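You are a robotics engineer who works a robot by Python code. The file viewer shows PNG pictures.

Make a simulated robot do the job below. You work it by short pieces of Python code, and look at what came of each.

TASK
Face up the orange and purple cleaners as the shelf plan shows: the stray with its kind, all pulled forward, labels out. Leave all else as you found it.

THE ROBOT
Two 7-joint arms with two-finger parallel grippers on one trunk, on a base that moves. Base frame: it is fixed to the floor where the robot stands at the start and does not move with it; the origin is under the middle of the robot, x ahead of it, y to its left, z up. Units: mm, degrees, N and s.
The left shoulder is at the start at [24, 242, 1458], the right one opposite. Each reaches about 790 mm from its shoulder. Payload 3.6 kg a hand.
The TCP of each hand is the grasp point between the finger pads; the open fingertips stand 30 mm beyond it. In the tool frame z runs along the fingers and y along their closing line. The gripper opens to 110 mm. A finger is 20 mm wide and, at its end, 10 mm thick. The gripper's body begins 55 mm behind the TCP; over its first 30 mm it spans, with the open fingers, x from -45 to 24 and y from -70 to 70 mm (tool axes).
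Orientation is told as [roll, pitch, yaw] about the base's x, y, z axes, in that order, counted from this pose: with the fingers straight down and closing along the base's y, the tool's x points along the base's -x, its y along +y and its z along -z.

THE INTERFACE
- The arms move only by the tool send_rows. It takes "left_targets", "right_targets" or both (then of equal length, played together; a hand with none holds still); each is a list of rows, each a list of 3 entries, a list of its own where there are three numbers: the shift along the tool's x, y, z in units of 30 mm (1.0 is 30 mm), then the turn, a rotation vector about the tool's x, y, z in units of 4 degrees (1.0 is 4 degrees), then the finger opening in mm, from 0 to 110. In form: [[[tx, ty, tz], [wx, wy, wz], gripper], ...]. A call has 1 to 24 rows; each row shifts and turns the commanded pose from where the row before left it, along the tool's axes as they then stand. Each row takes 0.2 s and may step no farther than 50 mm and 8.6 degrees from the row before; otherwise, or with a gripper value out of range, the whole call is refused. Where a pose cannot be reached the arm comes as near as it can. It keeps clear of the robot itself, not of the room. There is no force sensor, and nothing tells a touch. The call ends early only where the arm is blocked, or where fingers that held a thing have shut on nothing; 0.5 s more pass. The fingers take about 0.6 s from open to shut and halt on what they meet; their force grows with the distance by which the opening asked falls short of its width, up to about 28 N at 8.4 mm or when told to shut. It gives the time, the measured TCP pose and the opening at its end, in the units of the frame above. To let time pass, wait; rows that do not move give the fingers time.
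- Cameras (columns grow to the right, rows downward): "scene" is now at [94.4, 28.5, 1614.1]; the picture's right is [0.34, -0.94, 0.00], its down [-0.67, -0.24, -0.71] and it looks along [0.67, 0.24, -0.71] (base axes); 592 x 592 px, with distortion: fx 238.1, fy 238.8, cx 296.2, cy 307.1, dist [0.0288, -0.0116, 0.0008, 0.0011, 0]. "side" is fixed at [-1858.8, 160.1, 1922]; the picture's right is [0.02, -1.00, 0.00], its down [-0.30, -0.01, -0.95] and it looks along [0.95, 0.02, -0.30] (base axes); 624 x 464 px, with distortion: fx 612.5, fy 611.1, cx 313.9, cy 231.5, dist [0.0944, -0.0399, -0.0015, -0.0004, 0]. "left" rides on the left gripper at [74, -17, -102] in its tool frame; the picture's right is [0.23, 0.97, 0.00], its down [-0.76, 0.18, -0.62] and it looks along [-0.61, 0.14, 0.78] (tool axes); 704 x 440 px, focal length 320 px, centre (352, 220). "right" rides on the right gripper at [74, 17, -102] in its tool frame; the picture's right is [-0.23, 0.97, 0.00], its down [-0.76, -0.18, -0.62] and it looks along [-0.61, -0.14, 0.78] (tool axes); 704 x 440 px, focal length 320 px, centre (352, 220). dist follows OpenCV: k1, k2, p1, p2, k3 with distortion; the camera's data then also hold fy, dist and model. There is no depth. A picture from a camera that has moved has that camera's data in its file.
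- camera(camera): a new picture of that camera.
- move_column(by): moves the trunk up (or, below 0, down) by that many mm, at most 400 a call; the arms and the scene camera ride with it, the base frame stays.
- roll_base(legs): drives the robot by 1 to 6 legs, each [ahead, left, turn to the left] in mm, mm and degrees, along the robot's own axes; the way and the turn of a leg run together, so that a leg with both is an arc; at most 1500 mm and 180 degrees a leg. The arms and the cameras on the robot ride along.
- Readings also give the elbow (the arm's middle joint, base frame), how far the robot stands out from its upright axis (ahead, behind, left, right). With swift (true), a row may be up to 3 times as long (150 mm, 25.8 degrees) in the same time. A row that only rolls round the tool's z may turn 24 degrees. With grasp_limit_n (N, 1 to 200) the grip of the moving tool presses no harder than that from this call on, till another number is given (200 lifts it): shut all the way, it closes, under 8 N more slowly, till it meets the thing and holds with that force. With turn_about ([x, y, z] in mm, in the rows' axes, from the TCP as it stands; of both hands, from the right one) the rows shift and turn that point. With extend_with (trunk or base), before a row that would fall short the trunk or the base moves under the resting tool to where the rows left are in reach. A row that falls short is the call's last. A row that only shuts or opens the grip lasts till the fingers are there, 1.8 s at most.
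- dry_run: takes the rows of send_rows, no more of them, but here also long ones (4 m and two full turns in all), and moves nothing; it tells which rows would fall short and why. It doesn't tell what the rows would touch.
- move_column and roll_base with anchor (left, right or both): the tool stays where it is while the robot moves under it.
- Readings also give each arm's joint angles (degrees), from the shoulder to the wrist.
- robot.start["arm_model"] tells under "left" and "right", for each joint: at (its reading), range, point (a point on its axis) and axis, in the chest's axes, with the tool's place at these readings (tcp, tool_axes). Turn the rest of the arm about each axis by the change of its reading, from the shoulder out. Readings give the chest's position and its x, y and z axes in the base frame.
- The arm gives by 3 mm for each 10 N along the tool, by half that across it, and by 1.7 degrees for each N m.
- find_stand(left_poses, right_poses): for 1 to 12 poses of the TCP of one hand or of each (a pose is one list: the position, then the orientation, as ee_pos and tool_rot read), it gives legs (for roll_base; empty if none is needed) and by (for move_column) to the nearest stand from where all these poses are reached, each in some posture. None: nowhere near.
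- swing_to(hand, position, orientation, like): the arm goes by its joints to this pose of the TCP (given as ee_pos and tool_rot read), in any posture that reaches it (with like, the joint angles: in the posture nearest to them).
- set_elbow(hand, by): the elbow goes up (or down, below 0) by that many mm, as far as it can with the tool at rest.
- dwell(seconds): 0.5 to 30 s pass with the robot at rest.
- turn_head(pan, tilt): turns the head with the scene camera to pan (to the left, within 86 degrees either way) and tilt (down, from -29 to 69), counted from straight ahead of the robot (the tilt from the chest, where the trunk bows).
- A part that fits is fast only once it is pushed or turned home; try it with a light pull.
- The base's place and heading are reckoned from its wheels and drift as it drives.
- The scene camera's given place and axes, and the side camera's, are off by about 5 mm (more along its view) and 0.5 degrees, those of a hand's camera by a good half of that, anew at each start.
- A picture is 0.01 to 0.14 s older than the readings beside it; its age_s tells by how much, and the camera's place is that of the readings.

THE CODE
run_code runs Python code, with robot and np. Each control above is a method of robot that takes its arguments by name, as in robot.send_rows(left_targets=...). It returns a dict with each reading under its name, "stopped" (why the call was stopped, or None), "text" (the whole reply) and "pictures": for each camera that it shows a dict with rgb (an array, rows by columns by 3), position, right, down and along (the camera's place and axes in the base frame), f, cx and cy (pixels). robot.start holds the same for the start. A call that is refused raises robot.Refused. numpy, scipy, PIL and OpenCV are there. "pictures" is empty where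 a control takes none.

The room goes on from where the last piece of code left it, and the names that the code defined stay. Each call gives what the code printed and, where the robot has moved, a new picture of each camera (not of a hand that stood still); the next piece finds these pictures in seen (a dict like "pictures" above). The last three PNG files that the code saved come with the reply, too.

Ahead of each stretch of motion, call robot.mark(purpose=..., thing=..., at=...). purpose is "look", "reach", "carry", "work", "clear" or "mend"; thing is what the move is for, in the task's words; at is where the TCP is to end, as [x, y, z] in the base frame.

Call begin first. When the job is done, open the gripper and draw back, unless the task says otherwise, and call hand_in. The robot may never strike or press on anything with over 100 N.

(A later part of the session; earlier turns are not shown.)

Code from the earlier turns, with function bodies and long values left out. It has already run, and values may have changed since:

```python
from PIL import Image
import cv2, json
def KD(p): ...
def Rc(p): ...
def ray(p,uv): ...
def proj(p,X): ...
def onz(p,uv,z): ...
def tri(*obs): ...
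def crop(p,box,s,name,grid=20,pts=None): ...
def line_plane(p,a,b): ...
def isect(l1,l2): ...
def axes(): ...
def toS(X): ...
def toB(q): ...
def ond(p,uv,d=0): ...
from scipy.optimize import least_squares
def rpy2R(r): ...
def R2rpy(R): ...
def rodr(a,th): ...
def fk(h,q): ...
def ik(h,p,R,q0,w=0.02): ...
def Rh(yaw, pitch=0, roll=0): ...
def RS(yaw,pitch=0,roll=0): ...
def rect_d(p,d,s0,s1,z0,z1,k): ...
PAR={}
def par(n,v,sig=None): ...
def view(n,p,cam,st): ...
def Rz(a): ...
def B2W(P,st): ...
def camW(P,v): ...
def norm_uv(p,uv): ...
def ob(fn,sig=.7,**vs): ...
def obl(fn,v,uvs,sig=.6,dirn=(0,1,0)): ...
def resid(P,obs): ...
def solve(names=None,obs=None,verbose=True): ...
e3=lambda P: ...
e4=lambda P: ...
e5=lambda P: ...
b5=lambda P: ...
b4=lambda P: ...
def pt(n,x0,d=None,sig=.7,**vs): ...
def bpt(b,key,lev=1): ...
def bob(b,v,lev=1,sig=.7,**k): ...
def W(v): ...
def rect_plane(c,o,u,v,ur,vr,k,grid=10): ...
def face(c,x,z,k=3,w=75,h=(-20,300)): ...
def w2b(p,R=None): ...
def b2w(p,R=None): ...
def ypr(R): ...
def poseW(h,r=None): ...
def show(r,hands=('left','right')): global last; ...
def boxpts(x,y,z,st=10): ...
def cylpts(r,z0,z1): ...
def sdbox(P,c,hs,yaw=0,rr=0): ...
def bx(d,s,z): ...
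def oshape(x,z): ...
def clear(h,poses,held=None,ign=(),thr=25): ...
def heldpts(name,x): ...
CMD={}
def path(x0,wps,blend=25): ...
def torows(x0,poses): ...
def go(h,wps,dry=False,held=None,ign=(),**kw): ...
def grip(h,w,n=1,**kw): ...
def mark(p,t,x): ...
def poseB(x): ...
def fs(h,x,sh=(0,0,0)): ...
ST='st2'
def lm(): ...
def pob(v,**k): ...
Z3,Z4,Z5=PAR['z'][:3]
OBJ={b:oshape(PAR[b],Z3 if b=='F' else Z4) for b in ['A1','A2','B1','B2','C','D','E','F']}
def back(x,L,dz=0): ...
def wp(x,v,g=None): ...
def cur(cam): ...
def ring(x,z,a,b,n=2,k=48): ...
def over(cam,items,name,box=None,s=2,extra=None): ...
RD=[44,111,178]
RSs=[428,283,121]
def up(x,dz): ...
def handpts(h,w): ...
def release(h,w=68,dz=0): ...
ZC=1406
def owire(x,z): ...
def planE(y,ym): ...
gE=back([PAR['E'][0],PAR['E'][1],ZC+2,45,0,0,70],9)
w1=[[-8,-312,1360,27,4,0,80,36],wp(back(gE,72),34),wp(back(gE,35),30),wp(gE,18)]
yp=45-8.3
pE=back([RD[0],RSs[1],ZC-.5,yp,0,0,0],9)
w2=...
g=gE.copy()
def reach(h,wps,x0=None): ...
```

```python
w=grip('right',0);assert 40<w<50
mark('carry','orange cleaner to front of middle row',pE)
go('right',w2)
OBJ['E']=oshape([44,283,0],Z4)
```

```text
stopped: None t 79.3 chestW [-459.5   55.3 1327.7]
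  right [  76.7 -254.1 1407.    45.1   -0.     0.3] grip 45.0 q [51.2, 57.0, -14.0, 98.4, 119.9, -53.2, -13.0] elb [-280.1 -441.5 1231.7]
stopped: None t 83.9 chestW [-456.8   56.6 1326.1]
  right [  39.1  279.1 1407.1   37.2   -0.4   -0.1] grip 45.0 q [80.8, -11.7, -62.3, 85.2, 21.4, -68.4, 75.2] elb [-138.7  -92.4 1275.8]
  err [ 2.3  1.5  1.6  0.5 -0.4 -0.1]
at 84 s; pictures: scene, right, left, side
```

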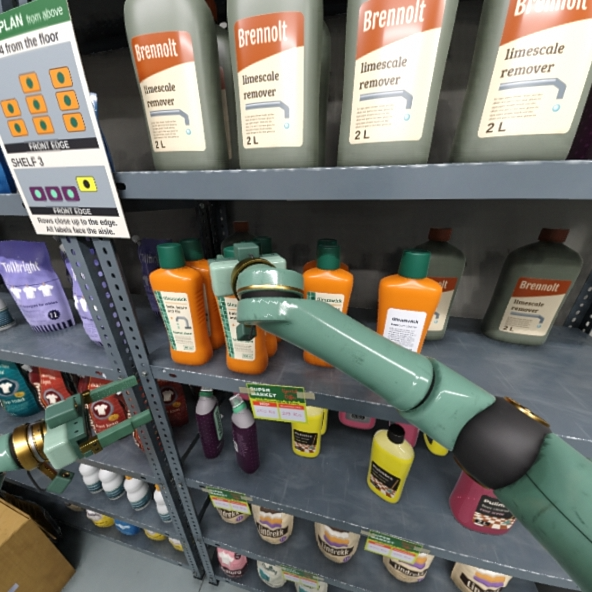

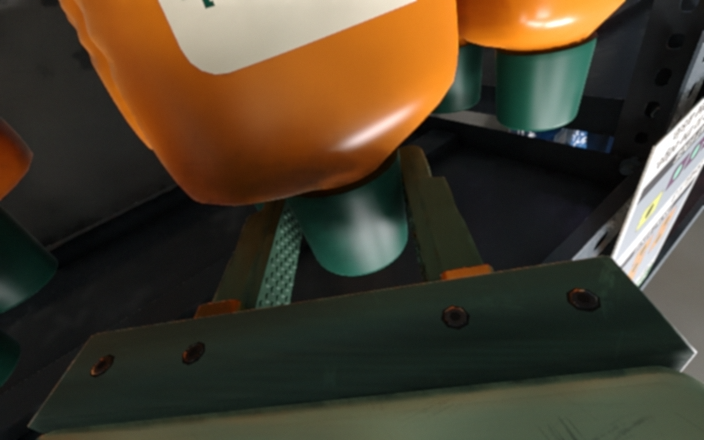

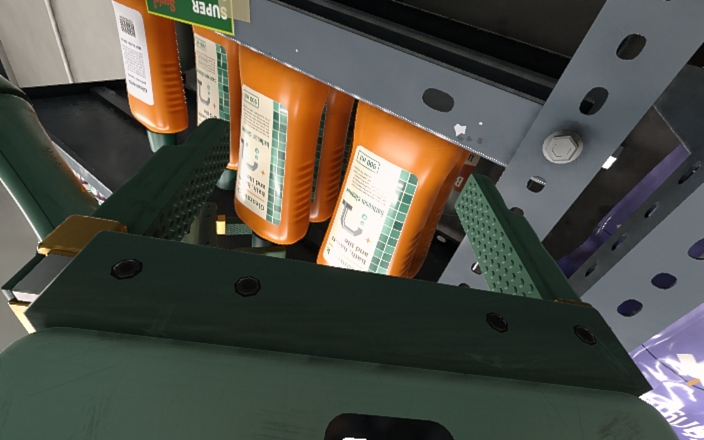

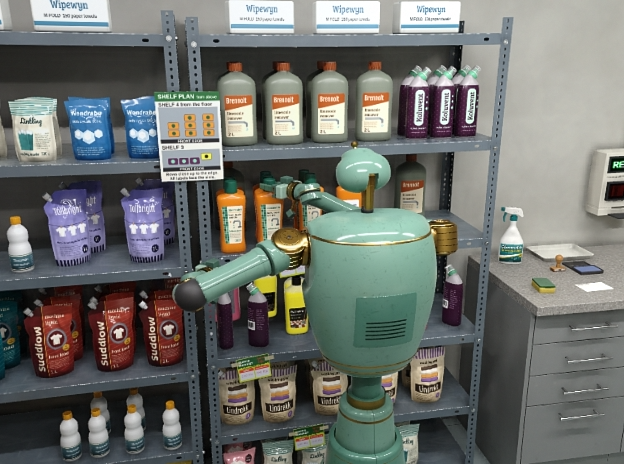

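```python
D0p=PAR['D'][:2];D1=np.array([72,-15])
gD=np.array([*D0p,ZC+1.5,80,0,0,70])
w1=[wp(back(pE,62,1),28,62),[-15,150,ZC+1,40,0,0,70,42],[-5,-50,ZC+1,52,0,0,70,45],[40,-100,ZC+1,60,0,0,70,36],wp(back([*D0p,ZC+1.5,66,0,0,70],45),30),wp(gD,24)]
x=CMD['right'].copy();x[6]=62;clear('right',path(x,w1))
mD=np.array([*D1,ZC-.5,-12,0,0,0])
w2=[wp(up(gD,8),10,0),wp(up(mD,10),33),wp(mD,7)]
g=gD.copy();g[6]=0;clear('right',path(g,w2),heldpts('D',g),('D',))
gD2=back([*D1,ZC+1.5,80,0,0,70],4)
w3=[wp(gD2,36)]
pD=back([RD[0]-1,RSs[2],ZC-.5,80-(176.7-92),0,0,0],4)
w4=[wp(up(gD2,10),10,0),[25,20,ZC+24,40,0,0,0,32],[14,85,ZC+32,pD[3]+4,0,0,0,32],[24,121,ZC+28,pD[3],0,0,0,26],wp(up(pD,11)-[4,0,0,0,0,0,0],18),wp(up(pD,7),12),wp(pD,7)]
sv=OBJ['D'];OBJ['D']=oshape([*D1,84.7],Z4)
x=mD.copy();x[6]=70;clear('right',path(x,w3))
g=gD2.copy();g[6]=0;clear('right',path(g,w4),heldpts('D',g),('D',));OBJ['D']=sv
reach('right',w1+w2+w3+w4)
```

```text
clearance {('fing', 'A1'): (17.2, 0), ('fing', 'E'): (8.1, 0), ('fing', 'D'): (9.3, 13), ('body', 'D'): (8.1, 15)}
  clearance {('held', 's4'): (-0.8, 15)}
  clearance {('fing', 'D'): (10.6, 7), ('body', 'D'): (6.3, 2)}
  clearance {('held', 's4'): (-0.8, 17), ('held', 'tag'): (8.8, 15), ('held', 'B1'): (8.0, 16), ('fing', 'B1'): (18.8, 17)}
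60 every row is in reach
at 84 s; pictures: scene, side
```

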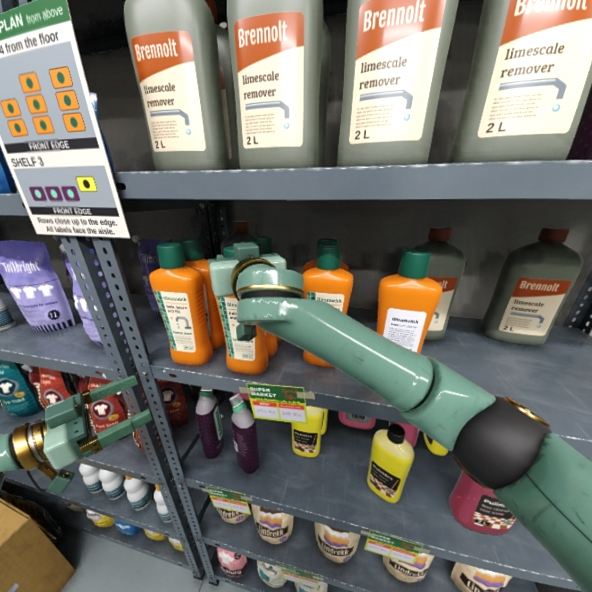

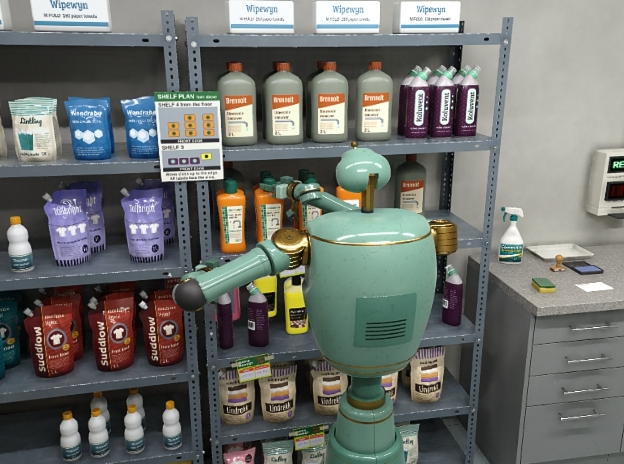

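```python
gD=back([*D0p,ZC+1.5,80,0,0,70],4);w1[-1]=wp(gD,24)
mark('clear','orange cleaner, front of middle row',w1[0])
release('right',62)
mark('reach','orange cleaner facing backward',gD)
go('right',w1)
```

```text
stopped: None t 84.7 chestW [-457.    56.7 1325.9]
  right [  38.3  278.5 1405.7   37.    -0.3   -0. ] grip 62.1 q [80.6, -11.6, -62.3, 85.3, 21.3, -68.4, 75.2] elb [-140.8  -95.2 1278.6]
stopped: None t 88.5 chestW [-458.3   55.7 1328. ]
  right [  84.7  -34.3 1406.1   79.9    0.    -0.1] grip 69.2 q [73.3, 32.6, -39.5, 80.9, 143.0, -65.1, -29.7] elb [-170.8 -333.1 1256.4]
  err [ 1.4  0.9 -1.4 -0.1  0.  -0.1]
at 88 s; pictures: scene, right, left, side
```

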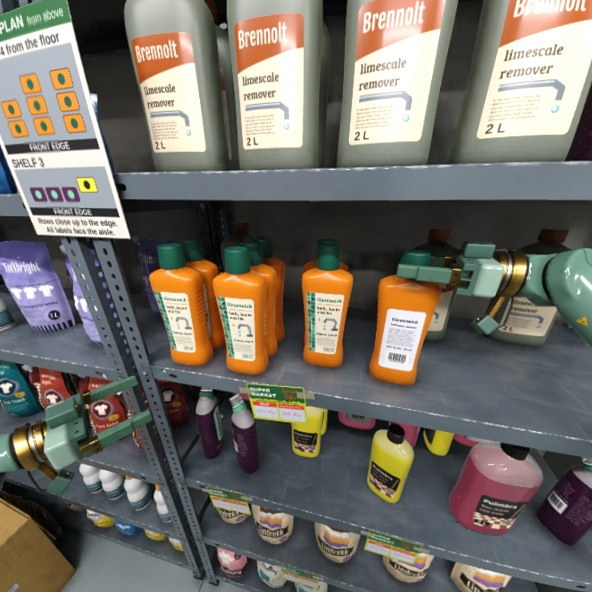

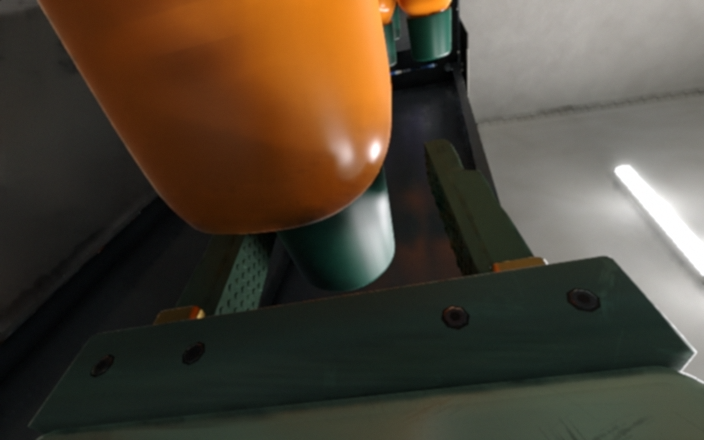

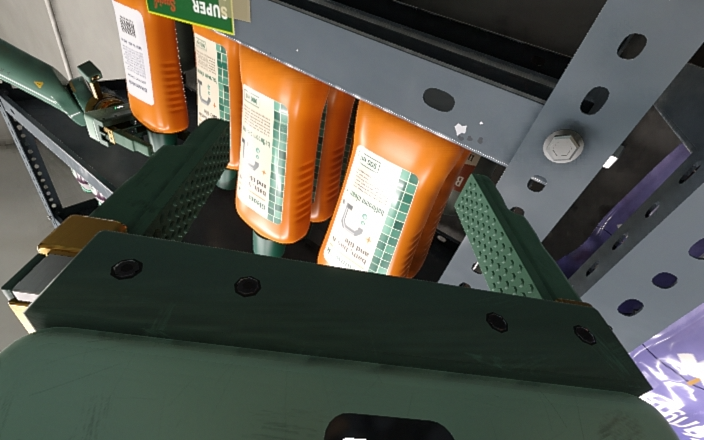

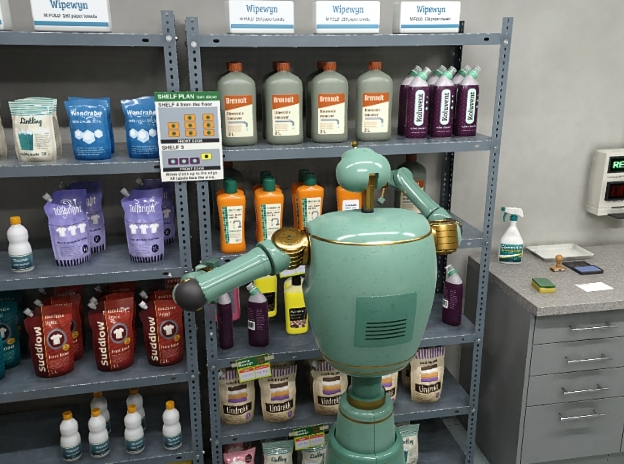

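```python
def close_at(h,x,**kw):
    x=np.array(x,float);x[6]=0;a=x.copy();a[6]=CMD[h][6]-6
    r=robot.send_rows(**{h+'_targets':torows(CMD[h],[a,x])},**kw);CMD[h]=x;show(r,(h,));return r[h+'_gripper_width']
gD=gD+[4,-1,0,0,0,0,0]
w=close_at('right',gD);assert 40<w<50
mD=back([*D1,ZC-1,-12,0,0,0],3)
mark('work','turn orange cleaner facing backward',mD)
go('right',[wp(up(gD,8),10,0),wp(up(mD,10),33),wp(mD,7)])
release('right',72)
gD2=back([*D1,ZC+1.5,80,0,0,72],4)
mark('reach','orange cleaner, second quarter turn',gD2)
go('right',[wp(gD2,36)])
```

```text
stopped: None t 89.3 chestW [-458.2   55.9 1328. ]
  right [  87.3  -37.  1407.3   80.    -0.     0.2] grip 45.9 q [73.6, 32.2, -39.4, 79.7, 143.5, -65.8, -29.7] elb [-165.5 -334.5 1258.6]
stopped: None t 92.9 chestW [-457.6   57.3 1327.7]
  right [  68.9  -16.3 1407.3  -12.1   -0.2    0.7] grip 45.9 q [73.2, 9.4, -53.3, 110.6, 26.6, -126.5, 97.5] elb [-135.9 -208.  1237.7]
  err [-0.2 -2.   2.3 -0.1 -0.2  0.7]
stopped: None t 93.8 chestW [-457.8   57.2 1327.5]
  right [  70.1  -14.  1404.8  -12.     0.     0. ] grip 71.6 q [73.0, 9.4, -53.6, 110.6, 26.6, -126.6, 97.2] elb [-137.7 -209.6 1235.7]
stopped: None t 97.1 chestW [-457.9   57.  1328. ]
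  right [  72.1  -19.3 1405.8   80.1    0.3   -0.1] grip 71.6 q [77.6, 36.6, -49.4, 85.2, 147.2, -55.8, -33.9] elb [-174.5 -351.5 1275.5]
  err [ 0.8 -0.4 -1.7  0.1  0.3 -0.1]
at 97 s; pictures: scene, right, left, side
```

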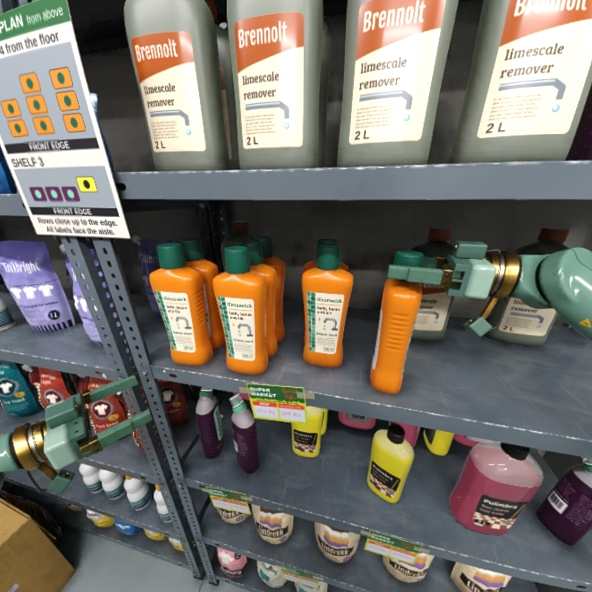

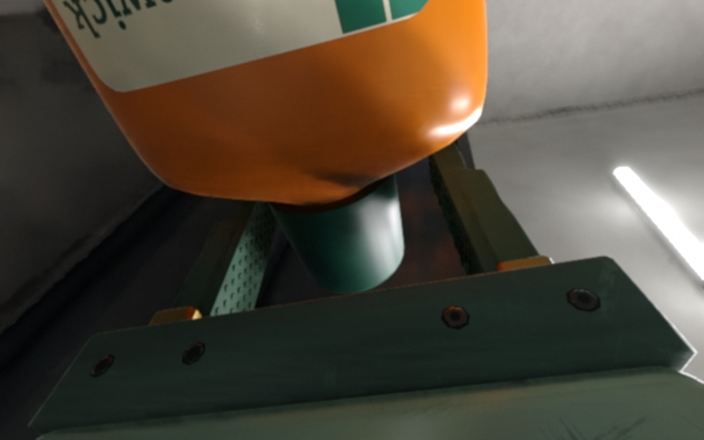

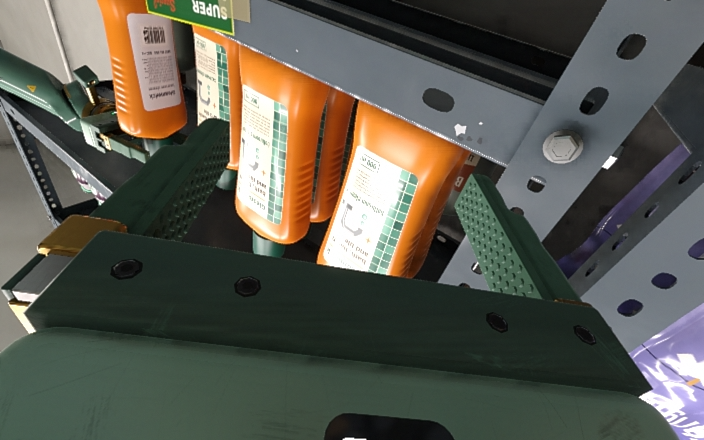

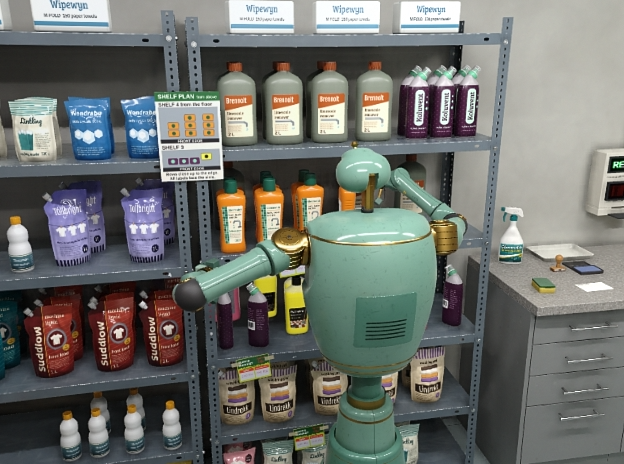

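```python
pD=back([RD[0]-1,RSs[2],ZC-1,80-(176.7-92),0,0,0],3)
w4=[wp(up(gD2,10),10,0),[25,20,ZC+24,40,0,0,0,32],[16,85,ZC+32,pD[3]+4,0,0,0,32],[27,121,ZC+28,pD[3],0,0,0,26],wp(up(pD,12)-[2,0,0,0,0,0,0],18),wp(up(pD,7),12),wp(pD,7)]
assert reach('right',w4)
w=grip('right',0);assert 40<w<50
mark('carry','orange cleaner to front of right row',pD)
go('right',w4)
OBJ['D']=oshape([44,121,0],Z4)
```

```text
18 every row is in reach
stopped: None t 98.1 chestW [-457.8   57.1 1328. ]
  right [  72.5  -19.5 1405.8   80.    -0.     0. ] grip 45.9 q [77.3, 36.6, -49.2, 85.2, 147.3, -55.8, -34.0] elb [-175.1 -351.9 1273.2]
stopped: None t 102.2 chestW [-457.3   55.4 1328.4]
  right [  41.5  119.3 1407.5   -4.8   -0.4    0.3] grip 45.7 q [88.1, -3.3, -71.1, 98.0, 40.4, -131.9, 118.2] elb [-128.4 -135.4 1311.5]
  err [ 1.5 -1.9  2.5 -0.1 -0.4  0.3]
at 102 s; pictures: scene, right, side
```

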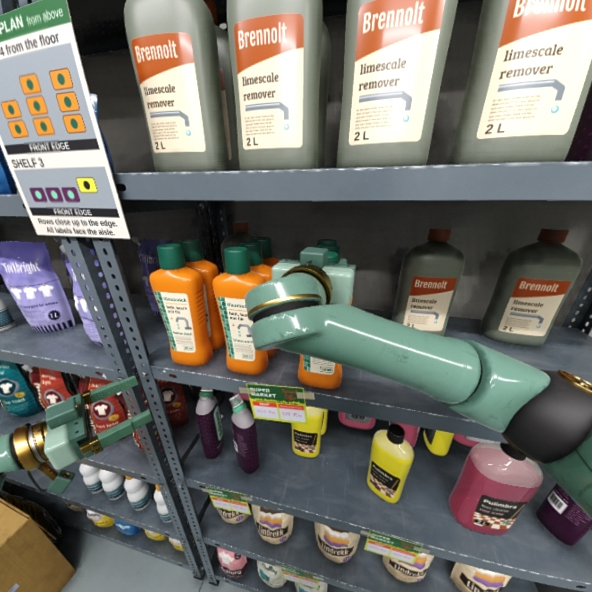

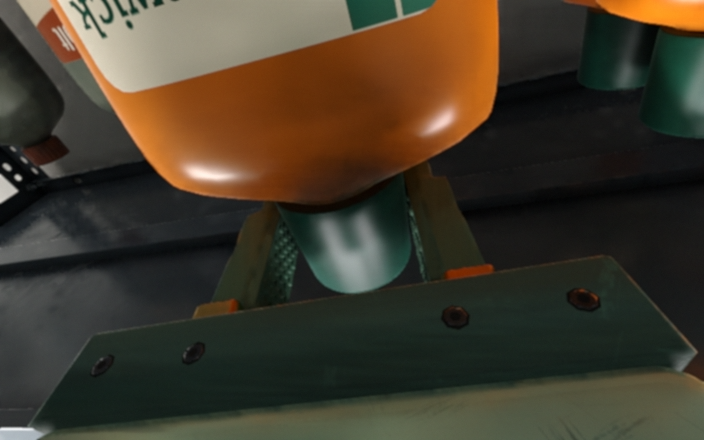

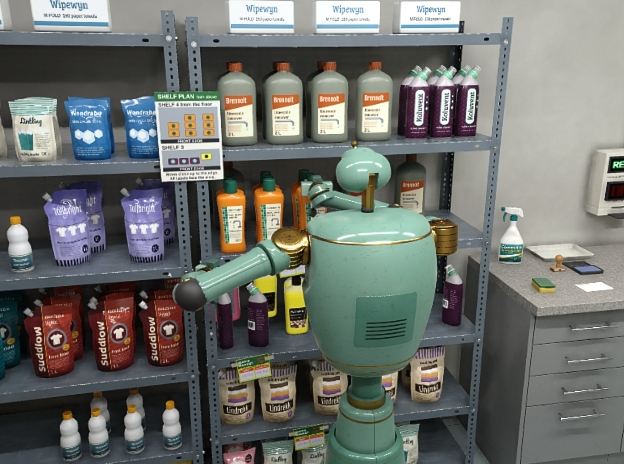

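```python
over('scene',[owire([RD[0],s,0],Z4) for s in RSs],'a.png',(130,210,400,420),4)
def purple(rgb):
    f=cv2.GaussianBlur(rgb.astype(np.float32),(0,0),.5)+4
    return (f[...,0]+f[...,2])/2/f[...,1], f[...,0]/f[...,2]
PB=dict(p1=np.array([115,470,88.]),p2=np.array([95,335,138.]),p3=np.array([115,-508,130.]))
def pcrop(v,x,s=5,m=12):
    c=W(v);uv=proj(c,np.vstack([ring(x,Z3,45,45),ring(x,Z3+290,45,45)]));lo=np.floor(uv.min(0)-m).astype(int);hi=np.ceil(uv.max(0)+m).astype(int)
    return (lo[0],lo[1],hi[0],hi[1])
def sheet(items,name,H=560):
    ims=[]
    for c,box,X in items:
        crop(c,box,H/(box[3]-box[1]),'/tmp/t.png',grid=10 if box[3]-box[1]<150 else 20,pts=None if X is None else proj(c,X));ims.append(np.array(Image.open('/tmp/t.png').convert('RGB'))[:H-1])
    Image.fromarray(np.hstack(ims)).save(name)
sheet([(W(v),pcrop(v,PB['p3'],m=4),None) for v in('sc0','sc1','sc2','sd4')],'b.png')
sheet([(W('sc1'),(470,70,592,270),None),(W('sd4'),(392,58,486,142),None)],'c.png',800)
```

```text
at 102 s; pictures: b.png, t.png, c.png
```

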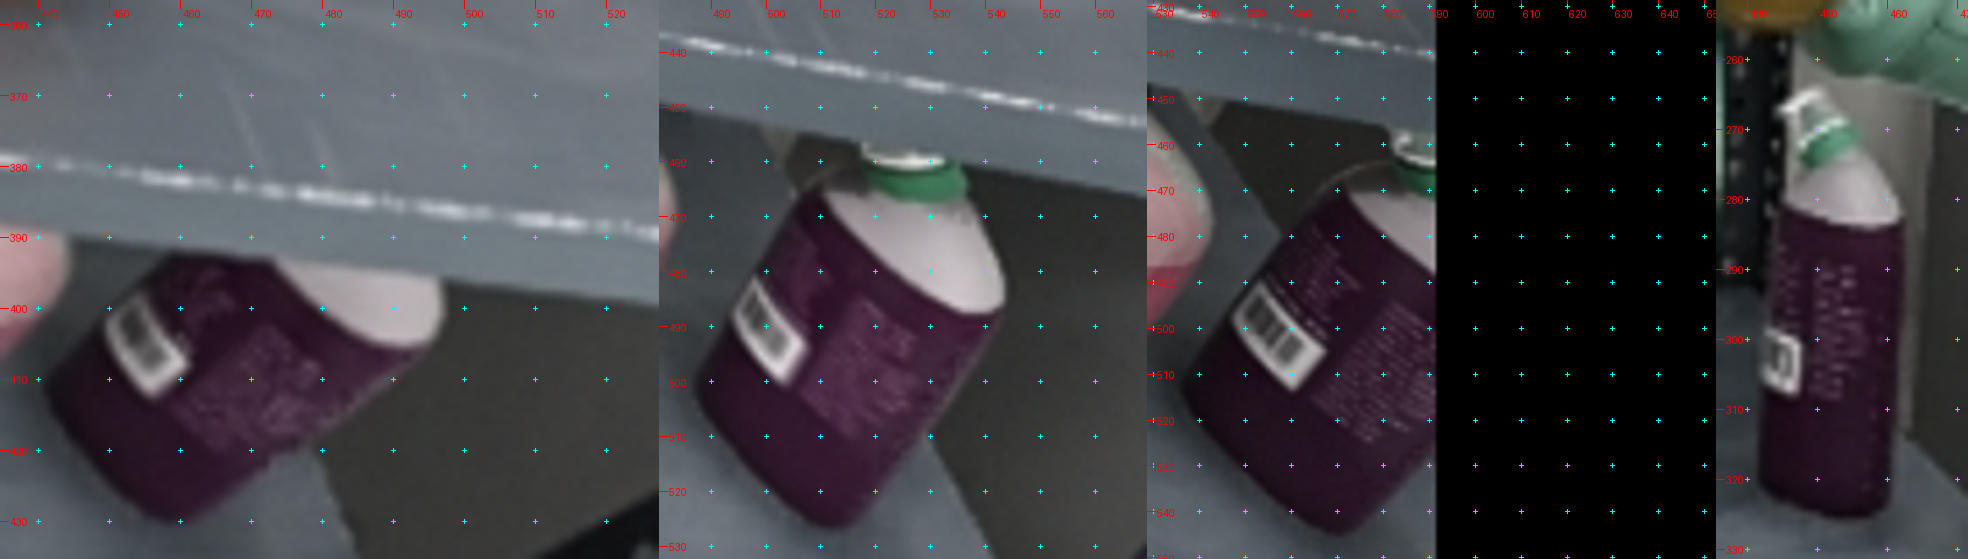

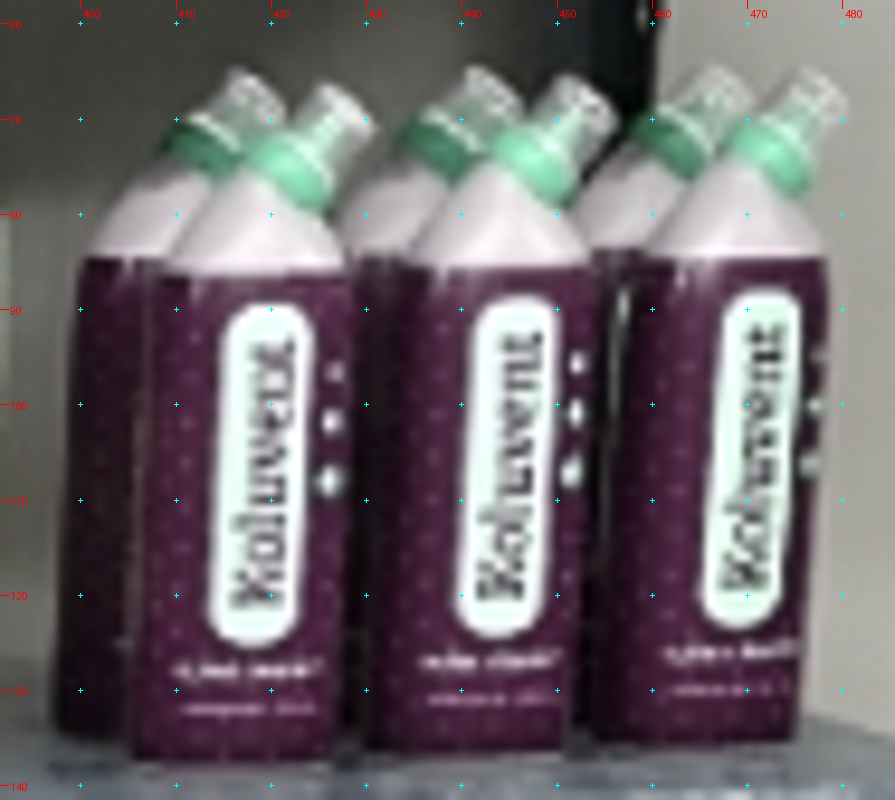

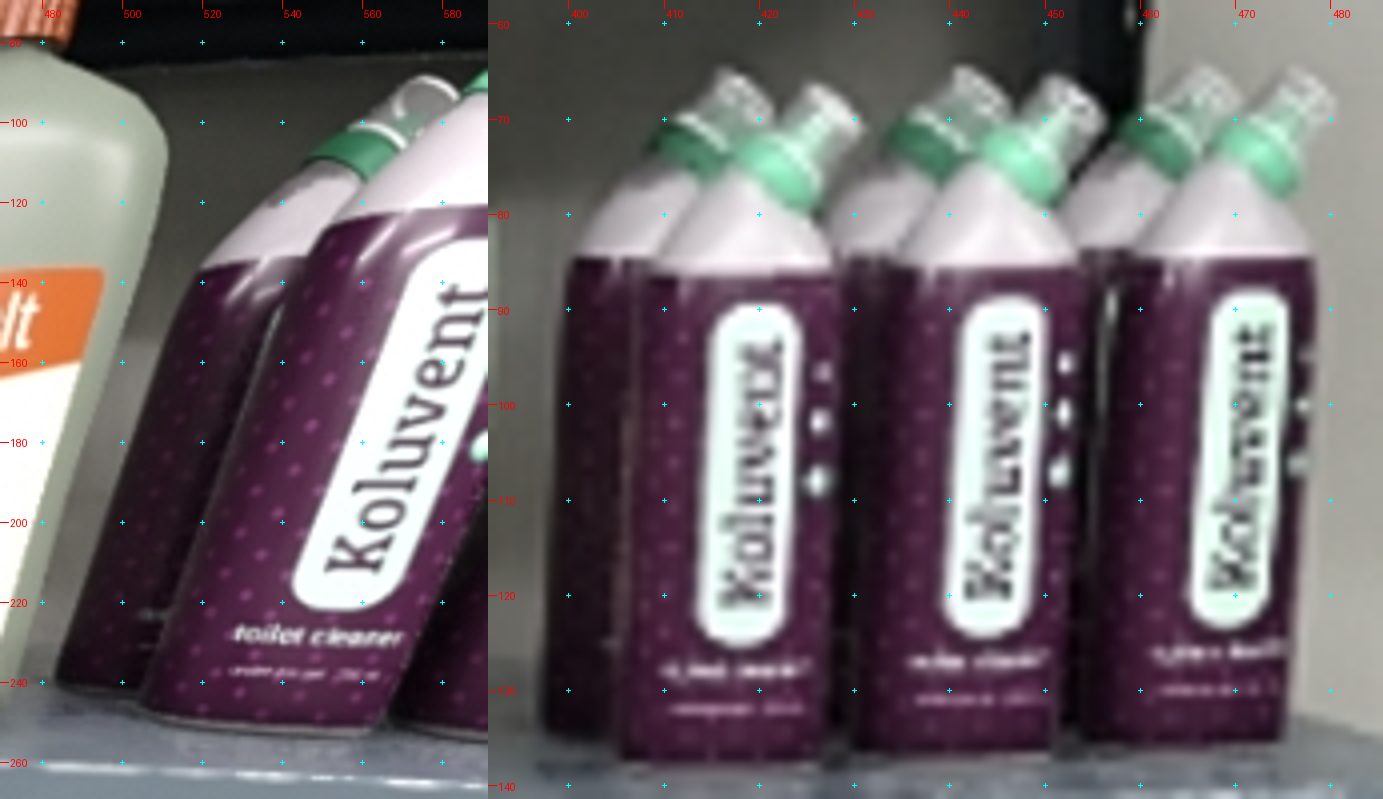

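```python
PO=[]
def po(b,v,**k):
    for key,val in k.items():
        for uv in (val if isinstance(val,list) else [val]): PO.append((b,key,)+ray(W(v) if isinstance(v,str) else v,uv)+((W(v) if isinstance(v,str) else v)['f'],v if isinstance(v,str) else '',uv))
po('p1','sc4',side=[(197,420),(200.5,440),(203.5,454),(223,442)],base=[(206,457.3),(210,458.3),(215,457),(220,451)],top=[(196,412.3),(201,414.5),(207,413),(212,408.5),(215,403)],col=(205.3,393))
po('p1','sd4',side=[(216.8,305),(219.3,343),(231.2,306),(233,342)],base=[(226,348.7)],top=[(223,304.2)],col=(222.3,290.3),tip=(221,283))
po('p2','sc4',side=[(232,428),(237.3,460),(255.7,425),(259.2,460)],base=[(240,467),(245,471.7),(250,473),(255,470.5),(258.5,465)],top=[(232,420.5),(237,426),(243.5,428.3),(250,426),(253.7,421)],col=(239.3,407),tip=(233.7,396.3),TR=(235.7,441.3),BR=(237.3,451.5))
po('p2','sd4',side=[(246.8,306),(248.2,340),(267.7,306),(268.5,340)],base=[(259,346.4)],top=[(258,302.5)],col=(254.3,290.7),tip=(249,284.2),TR=(254.7,320.7),BR=(254.8,329.8),TL=(247.4,319.3),BL=(247.7,328))
po('p2','L0',side=[(364,195),(368,265),(425,200),(449,275)],base=[(368,176),(383,167.5),(400,171),(414,180)],BR=(416,208),TR=(425,237))
po('p3','sc1',side=[(505,470),(489,495),(541,492),(522,519)],base=[(487.5,503),(495,515),(505,524),(512,527),(517,525)],top=[(511,467),(520,478),(531,485.5),(539,487.5),(543.5,484)],TL=(498,481),TR=(507.5,494),BR=(503,501),BL=(493.5,488))
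po('p3','sc2',side=[(558,477),(539,506)],base=[(536,515),(545,529),(560,541),(570,545),(579,541)],top=[(573,472),(585,485)],TL=(552.7,490),TR=(567.7,505),BR=(560.3,513.5),BL=(546.3,498.3))
po('p3','sc0',side=[(480,418)],base=[(441.3,412),(447,422),(453,428),(459,430.3),(464,428.5)],top=[(475,394),(484,402.5),(491,405.3),(496.5,401)],TL=(453.5,396),TR=(461.3,407.5),BR=(456.3,412.7),BL=(449,401))
po('p3','sd4',side=[(444.3,286),(441.7,318),(462.6,286),(460.3,320)],base=[(454,325.5)],top=[(455,283.8)],col=(451.7,272),tip=(448,266.3),TR=(447.7,299.3),BR=(447.4,308.2))
# model: b(half depth), a(half width), n, hb, ktop, kbase, col(y,z), tip(y,z), barcode yR,yL,z0,z1
PM=np.array([28,42,2.5,205,.93,.97,-18,255,-42,280,-3,-35,85,125.])
def pres(m,X,obs):
    b,a,n,hb,kt,kb,cy,cz,ty,tz,yR,yL,z0,z1=m;out=[]
    for nm,key,o,d,f,v,uv in obs:
        x=X[nm];R=Rz(x[2]);ol=(o-[x[0],x[1],Z3+(x[3] if len(x)>3 else 0)])@R;dl=d@R;sg=np.hypot(np.linalg.norm(ol-[0,0,100])/f*.6,.7)
        if key=='side':
            nn=np.array([-dl[1],dl[0]]);nn/=np.linalg.norm(nn);q=n/(n-1)
            out.append([(abs(nn@ol[:2])-((b*abs(nn[0]))**q+(a*abs(nn[1]))**q)**(1/q))/sg])
        elif key in('base','top'):
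            z,k=(2,kb) if key=='base' else (hb,kt);p=(ol+dl*(z-ol[2])/dl[2])[:2]
            r=((abs(p[0])/b/k)**n+(abs(p[1])/a/k)**n)**(1/n);out.append([np.linalg.norm(p)*(1-1/r)*abs(dl[2])/sg])
        else:
            dx=lambda y:b*(1-min(abs(y)/a,.999)**n)**(1/n)
            p={'col':(0,cy,cz),'tip':(0,ty,tz),'TR':(dx(yR),yR,z1),'BR':(dx(yR),yR,z0),'TL':(dx(yL),yL,z1),'BL':(dx(yL),yL,z0)}[key]
            e=np.array(p)-ol;out.append((e-dl*(e@dl))/sg)
    return out
def pfit():
    global PM
    nm=list(PB)
    r=least_squares(lambda x:np.concatenate(pres(x[:14],dict(zip(nm,x[14:].reshape(-1,3))),PO)),np.r_[PM,np.concatenate([PB[k] for k in nm])],loss='soft_l1',x_scale='jac')
    PM=r.x[:14];PB.update(dict(zip(nm,r.x[14:].reshape(-1,3))));sdv=np.sqrt(np.diag(np.linalg.pinv(r.jac.T@r.jac)))
    print(np.round(PM,2).tolist(),sdv[:14]);print(PB,sdv[14:],np.sqrt(np.mean(r.fun**2)))
pfit()
for v,uvs in [('sc2',[(449,505),(455,518),(470,530),(490,534),(505,532)]),('sc1',[(416,490),(422,504),(436,514),(452,517),(463,514)])]:
    print('pink',[onz(W(v),u,Z3+5)[:2] for u in uvs])
print('pinktop',[onz(W('sc2'),u,Z3+205)[:2] for u in[(470,455),(485,472),(510,484),(530,487),(541,483)]])
print('y2',[onz(W('sc4'),u,Z3+4)[:2] for u in[(367,482),(373,492),(385,500),(394,502),(399,497)]])
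print('y1',[onz(W('sc4'),u,Z3+4)[:2] for u in[(292,450),(297,455),(305,457),(314,457),(319,452)]])
def pwire(x,z=None):
    z=Z3 if z is None else z;b,a,n,hb,kt,kb,cy,cz,ty,tz=PM[:10]
    return np.vstack([ring(x,z+2,b*kb,a*kb,n,32),ring(x,z+hb,b*kt,a*kt,n,32),ring(x,z+hb*.7,b,a,n,32),np.array([[0,cy,cz],[0,ty,tz]])@Rz(x[2]).T+[x[0],x[1],z]])
over('scene',[owire([RD[0],s,0],Z4) for s in RSs],'a.png',(130,210,400,420),4)
Image.fromarray(rect_plane(W('sc4'),[0,0,Z3+4],[0,-1,0],[1,0,0],(-260,620),(-40,300),1.8,20)).save('b.png')
```

```text
[27.48, 40.83, 2.54, 197.26, 0.9, 0.95, -9.12, 235.55, -30.66, 259.29, -4.84, -36.55, 77.89, 119.2] [1.1 0.9 0.2 1.5 0.  0.  1.8 1.7 2.1 2.  1.9 1.8 1.5 1.7]
{'p1': array([107. , 468.8,  96.5]), 'p2': array([ 85.2, 339. , 151.4]), 'p3': array([ 108.6, -499.9,  126.1])} [1.6 1.  3.6 1.2 0.6 2.4 1.2 0.9 3.3] 0.7464521240660524
pink [array([ 101.8, -248.8]), array([  72.9, -254.3]), array([  53.5, -282.5]), array([  55.7, -328.3]), array([  68.6, -367.3])]
pink [array([ 113.5, -251.3]), array([  74.4, -261.1]), array([  55.5, -297.2]), array([  58.4, -343. ]), array([  74.7, -379.1])]
pinktop [array([ 108.3, -250.1]), array([  71.7, -266.8]), array([  55.6, -308.2]), array([  58.3, -347.1]), array([  73.1, -375.7])]
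y2 [array([110.7, -31.9]), array([ 87.5, -47.6]), array([ 74.6, -79. ]), array([  75.4, -102.8]), array([  91.5, -118.2])]
y1 [array([154.6, 209.3]), array([141.9, 189.2]), array([141.4, 162.2]), array([148.1, 133.5]), array([168.4, 119.9])]
at 102 s; pictures: a.png, b.png
```

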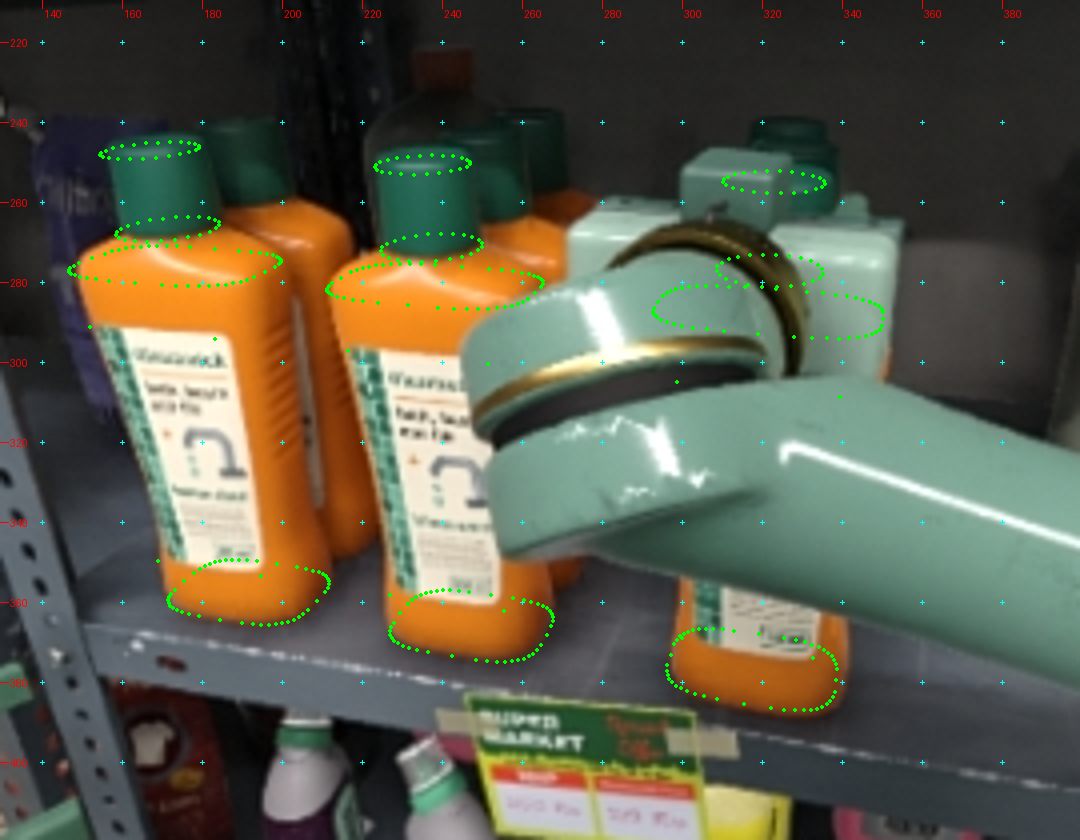

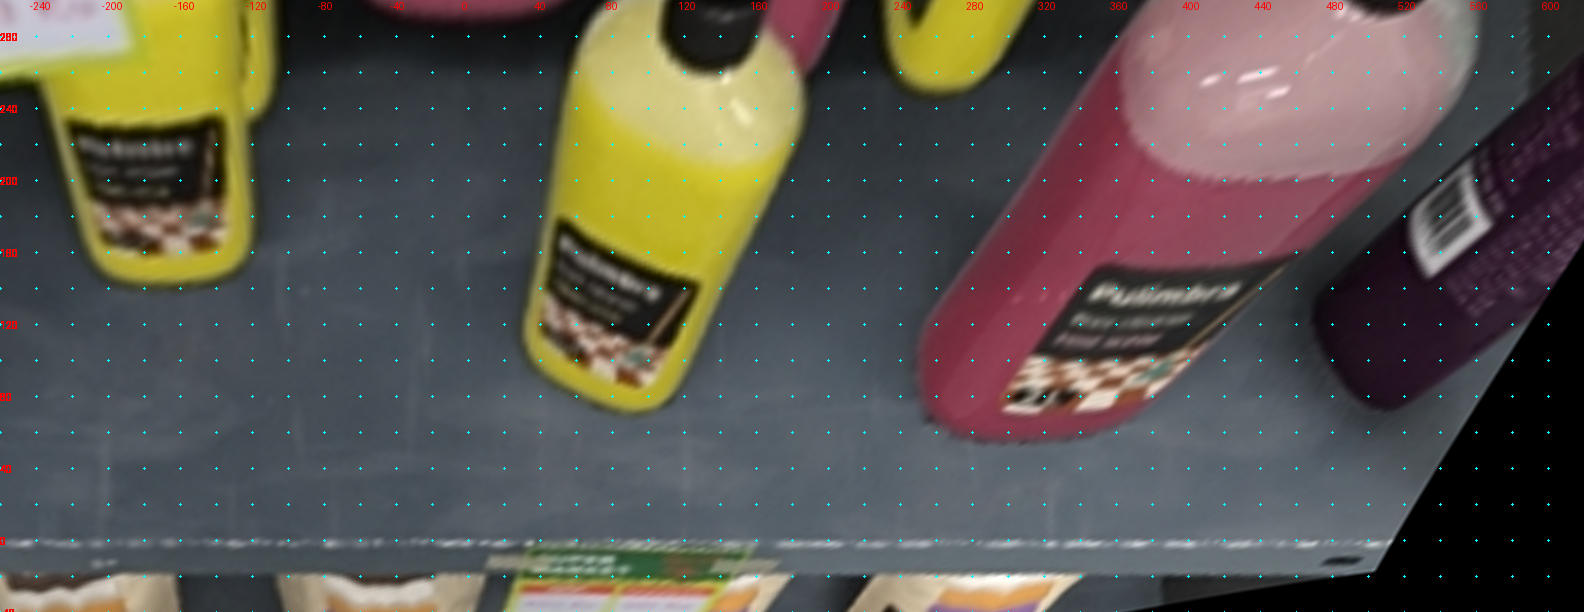

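```python
w1=[[-22,124,ZC,0,0,0,68,28],[-25,40,ZC-15,25,3,0,80,42],[-15,-120,1350,35,8,0,100,46],[-95,-280,1275,38,15,0,110,46]]
x=CMD['right'].copy();x[6]=68;clear('right',path(x,w1));ok=reach('right',w1,x)
if ok:
    mark('clear','orange cleaner, front of right row',w1[-1])
    release('right',68);go('right',w1)
```

```text
clearance {('fing', 'D'): (10.4, 0)}
15 every row is in reach
stopped: None t 102.9 chestW [-457.5   56.  1328.3]
  right [  41.3  121.7 1405.4   -4.9    0.2    0.2] grip 67.7 q [87.9, -3.5, -70.9, 97.8, 40.7, -132.1, 118.1] elb [-127.4 -137.2 1309.9]
stopped: None t 106.6 chestW [-457.6   55.8 1327.7]
  right [ -92.6 -278.9 1275.1   38.    14.5   -0.1] grip 109.9 q [89.9, 110.1, -88.4, 134.8, 137.8, -20.7, -39.5] elb [-509.9 -490.6 1330. ]
  err [ 2.4  1.1  0.1 -0.  -0.5 -0.1]
at 107 s; pictures: scene, right, side
```

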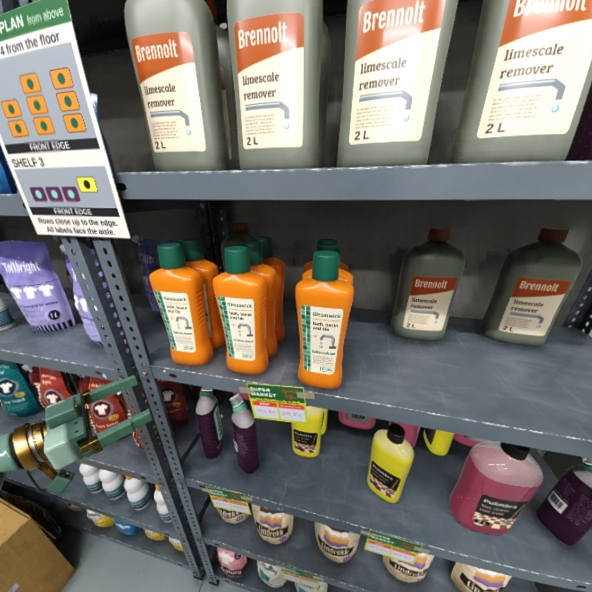

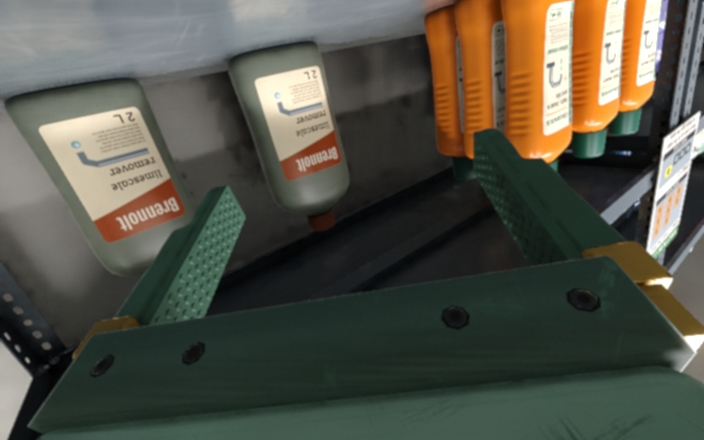

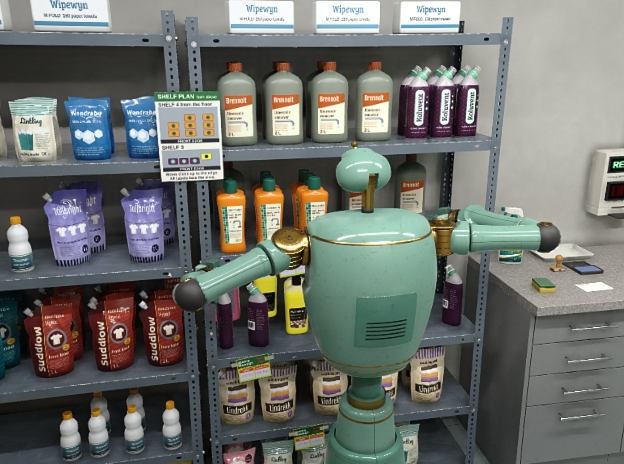

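```python
P4=dict(seen)
print('cabinet corner',onz(W('sc0'),(449,528),0),onz(W('sc0'),(439,487),0),'carton',onz(W('L1'),(550,133),0),onz(W('L1'),(550,133),350),onz(W('L1'),(642,6),350))
mark('reach','purple cleaners on shelf 3',CMD['left'][:3]-[0,0,330])
r=robot.move_column(by=-330);show(r);print(r['text'])
```

```text
cabinet corner [-107.6 -729.2    0. ] [  56.4 -729.3    0. ] carton [-109.  1157.8    0. ] [-201.6  900.2  350. ] [-475.6  916.   350. ]
stopped: None t 111.5 chestW [-344.8   57.7  997.1]
  left [-102.9  471.5  831.3  -34.9   -0.    -0. ] grip 110.2 q [80.4, 119.9, -110.3, 125.3, 23.1, 61.1, 5.3] elb [-449.8  584.  1047.6]
  right [ -62.6 -279.9  910.5   39.    20.1    4.3] grip 109.9 q [107.4, 126.7, -91.0, 144.0, 146.5, -29.9, -43.6] elb [-483.5 -454.5  998.6]
time: 111.5
left_ee_pos: [159.6, 520.7, 831.3]
left_tool_rot: [-122.0, -90.0, 99.4]
left_gripper_width: 110.2
left_joint angles: [80.4, 119.9, -110.3, 125.3, 23.1, 61.1, 5.3]
left_elbow: [-203.3, 556.7, 1047.6]
right_ee_pos: [359.1, -204.8, 910.5]
right_tool_rot: [11.6, -69.5, 38.9]
right_gripper_width: 109.9
right_joint angles: [107.4, 126.7, -91.0, 144.0, 146.5, -29.9, -43.6]
right_elbow: [-15.0, -465.1, 998.6]
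trunk travel left (down, up): [-111.0, 652.0]
robot x, y, heading: [-116.2, 34.9, 13.1]
stands out: [474.0, 304.0, 596.0, 569.0]
chest position: [11.4, 64.9, 997.1]
chest axes: [[0.9069, 0.2093, -0.3656], [-0.2249, 0.9744, 0.0], [0.3563, 0.0822, 0.9308]]
head pan, tilt: [12.0, 25.0]
the right hand was carried 31.0 mm aside
at 111 s; pictures: scene, right, left, side
```

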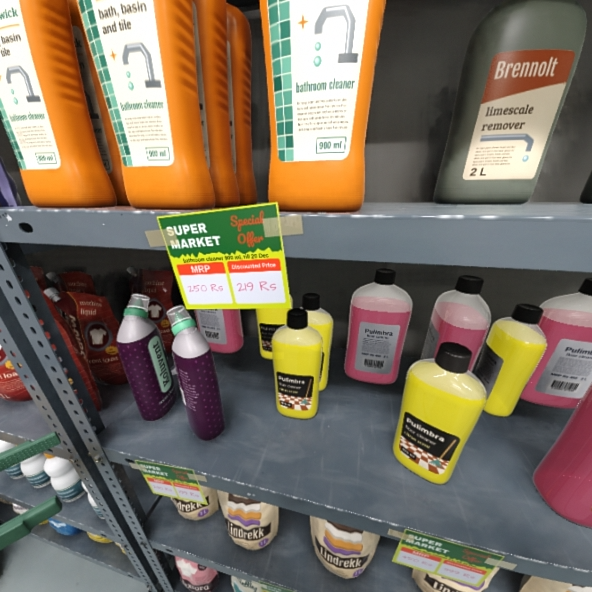

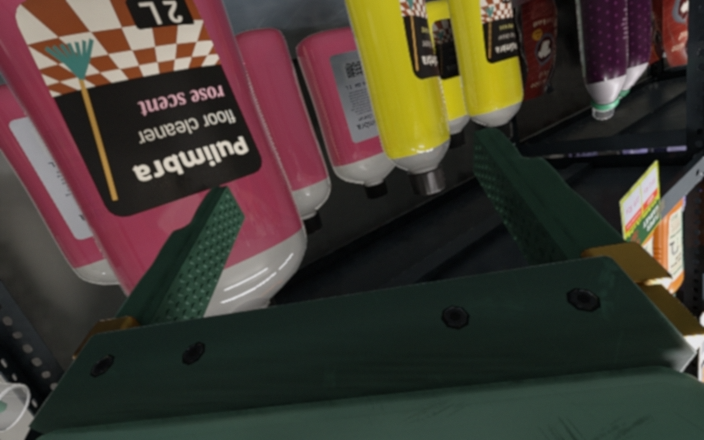

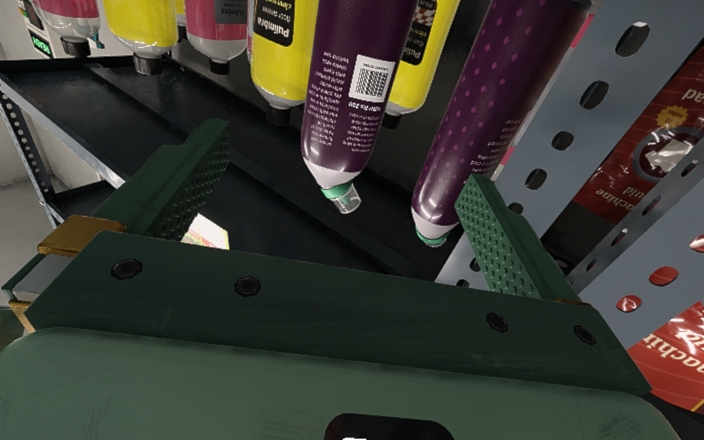

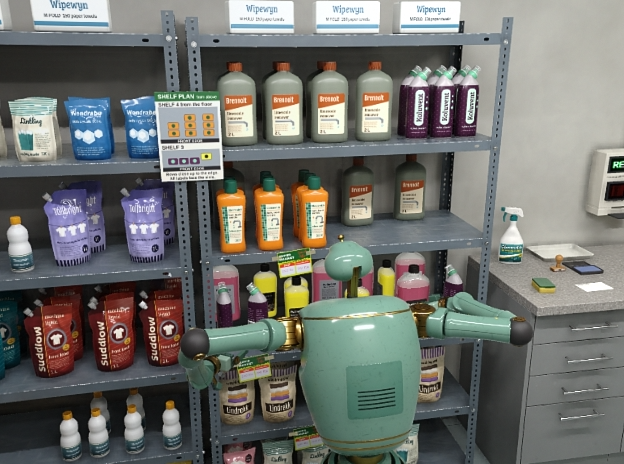

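```python
P5=dict(seen);view('sc5',P5['scene'],'scene',ST);view('L5',P5['left'],'left',ST);view('R5',P5['right'],'right',ST)
mark('reach','purple cleaners on shelf 3',poseW('left')[:3]+[-72,-30,0])
r=robot.roll_base(legs=[[-72,-30,0]]);show(r)
over(W('sc5'),[pwire(PB[b]) for b in('p1','p2')]+[np.array(lm())],'a.png',(0,190,330,520),3.3)
over(W('L5'),[pwire(PB[b]) for b in('p1','p2')]+[np.array([[-3,510,z] for z in range(760,1100,10)])],'b.png',(250,0,680,300),3)
```

```text
stopped: None t 112.8 chestW [-417.6   26.2  996.4]
  left [-174.6  438.3  830.3  -34.8   -0.1   -0.1] grip 110.2 q [80.5, 119.9, -110.4, 125.2, 23.1, 61.1, 5.4] elb [-520.7  552.7 1047.2]
  right [-135.7 -312.7  911.7   39.    20.1    4.3] grip 109.9 q [107.4, 126.6, -91.1, 144.0, 146.5, -29.9, -43.6] elb [-554.2 -485.1  998.5]
at 113 s; pictures: scene, right, left, side, a.png, b.png
```

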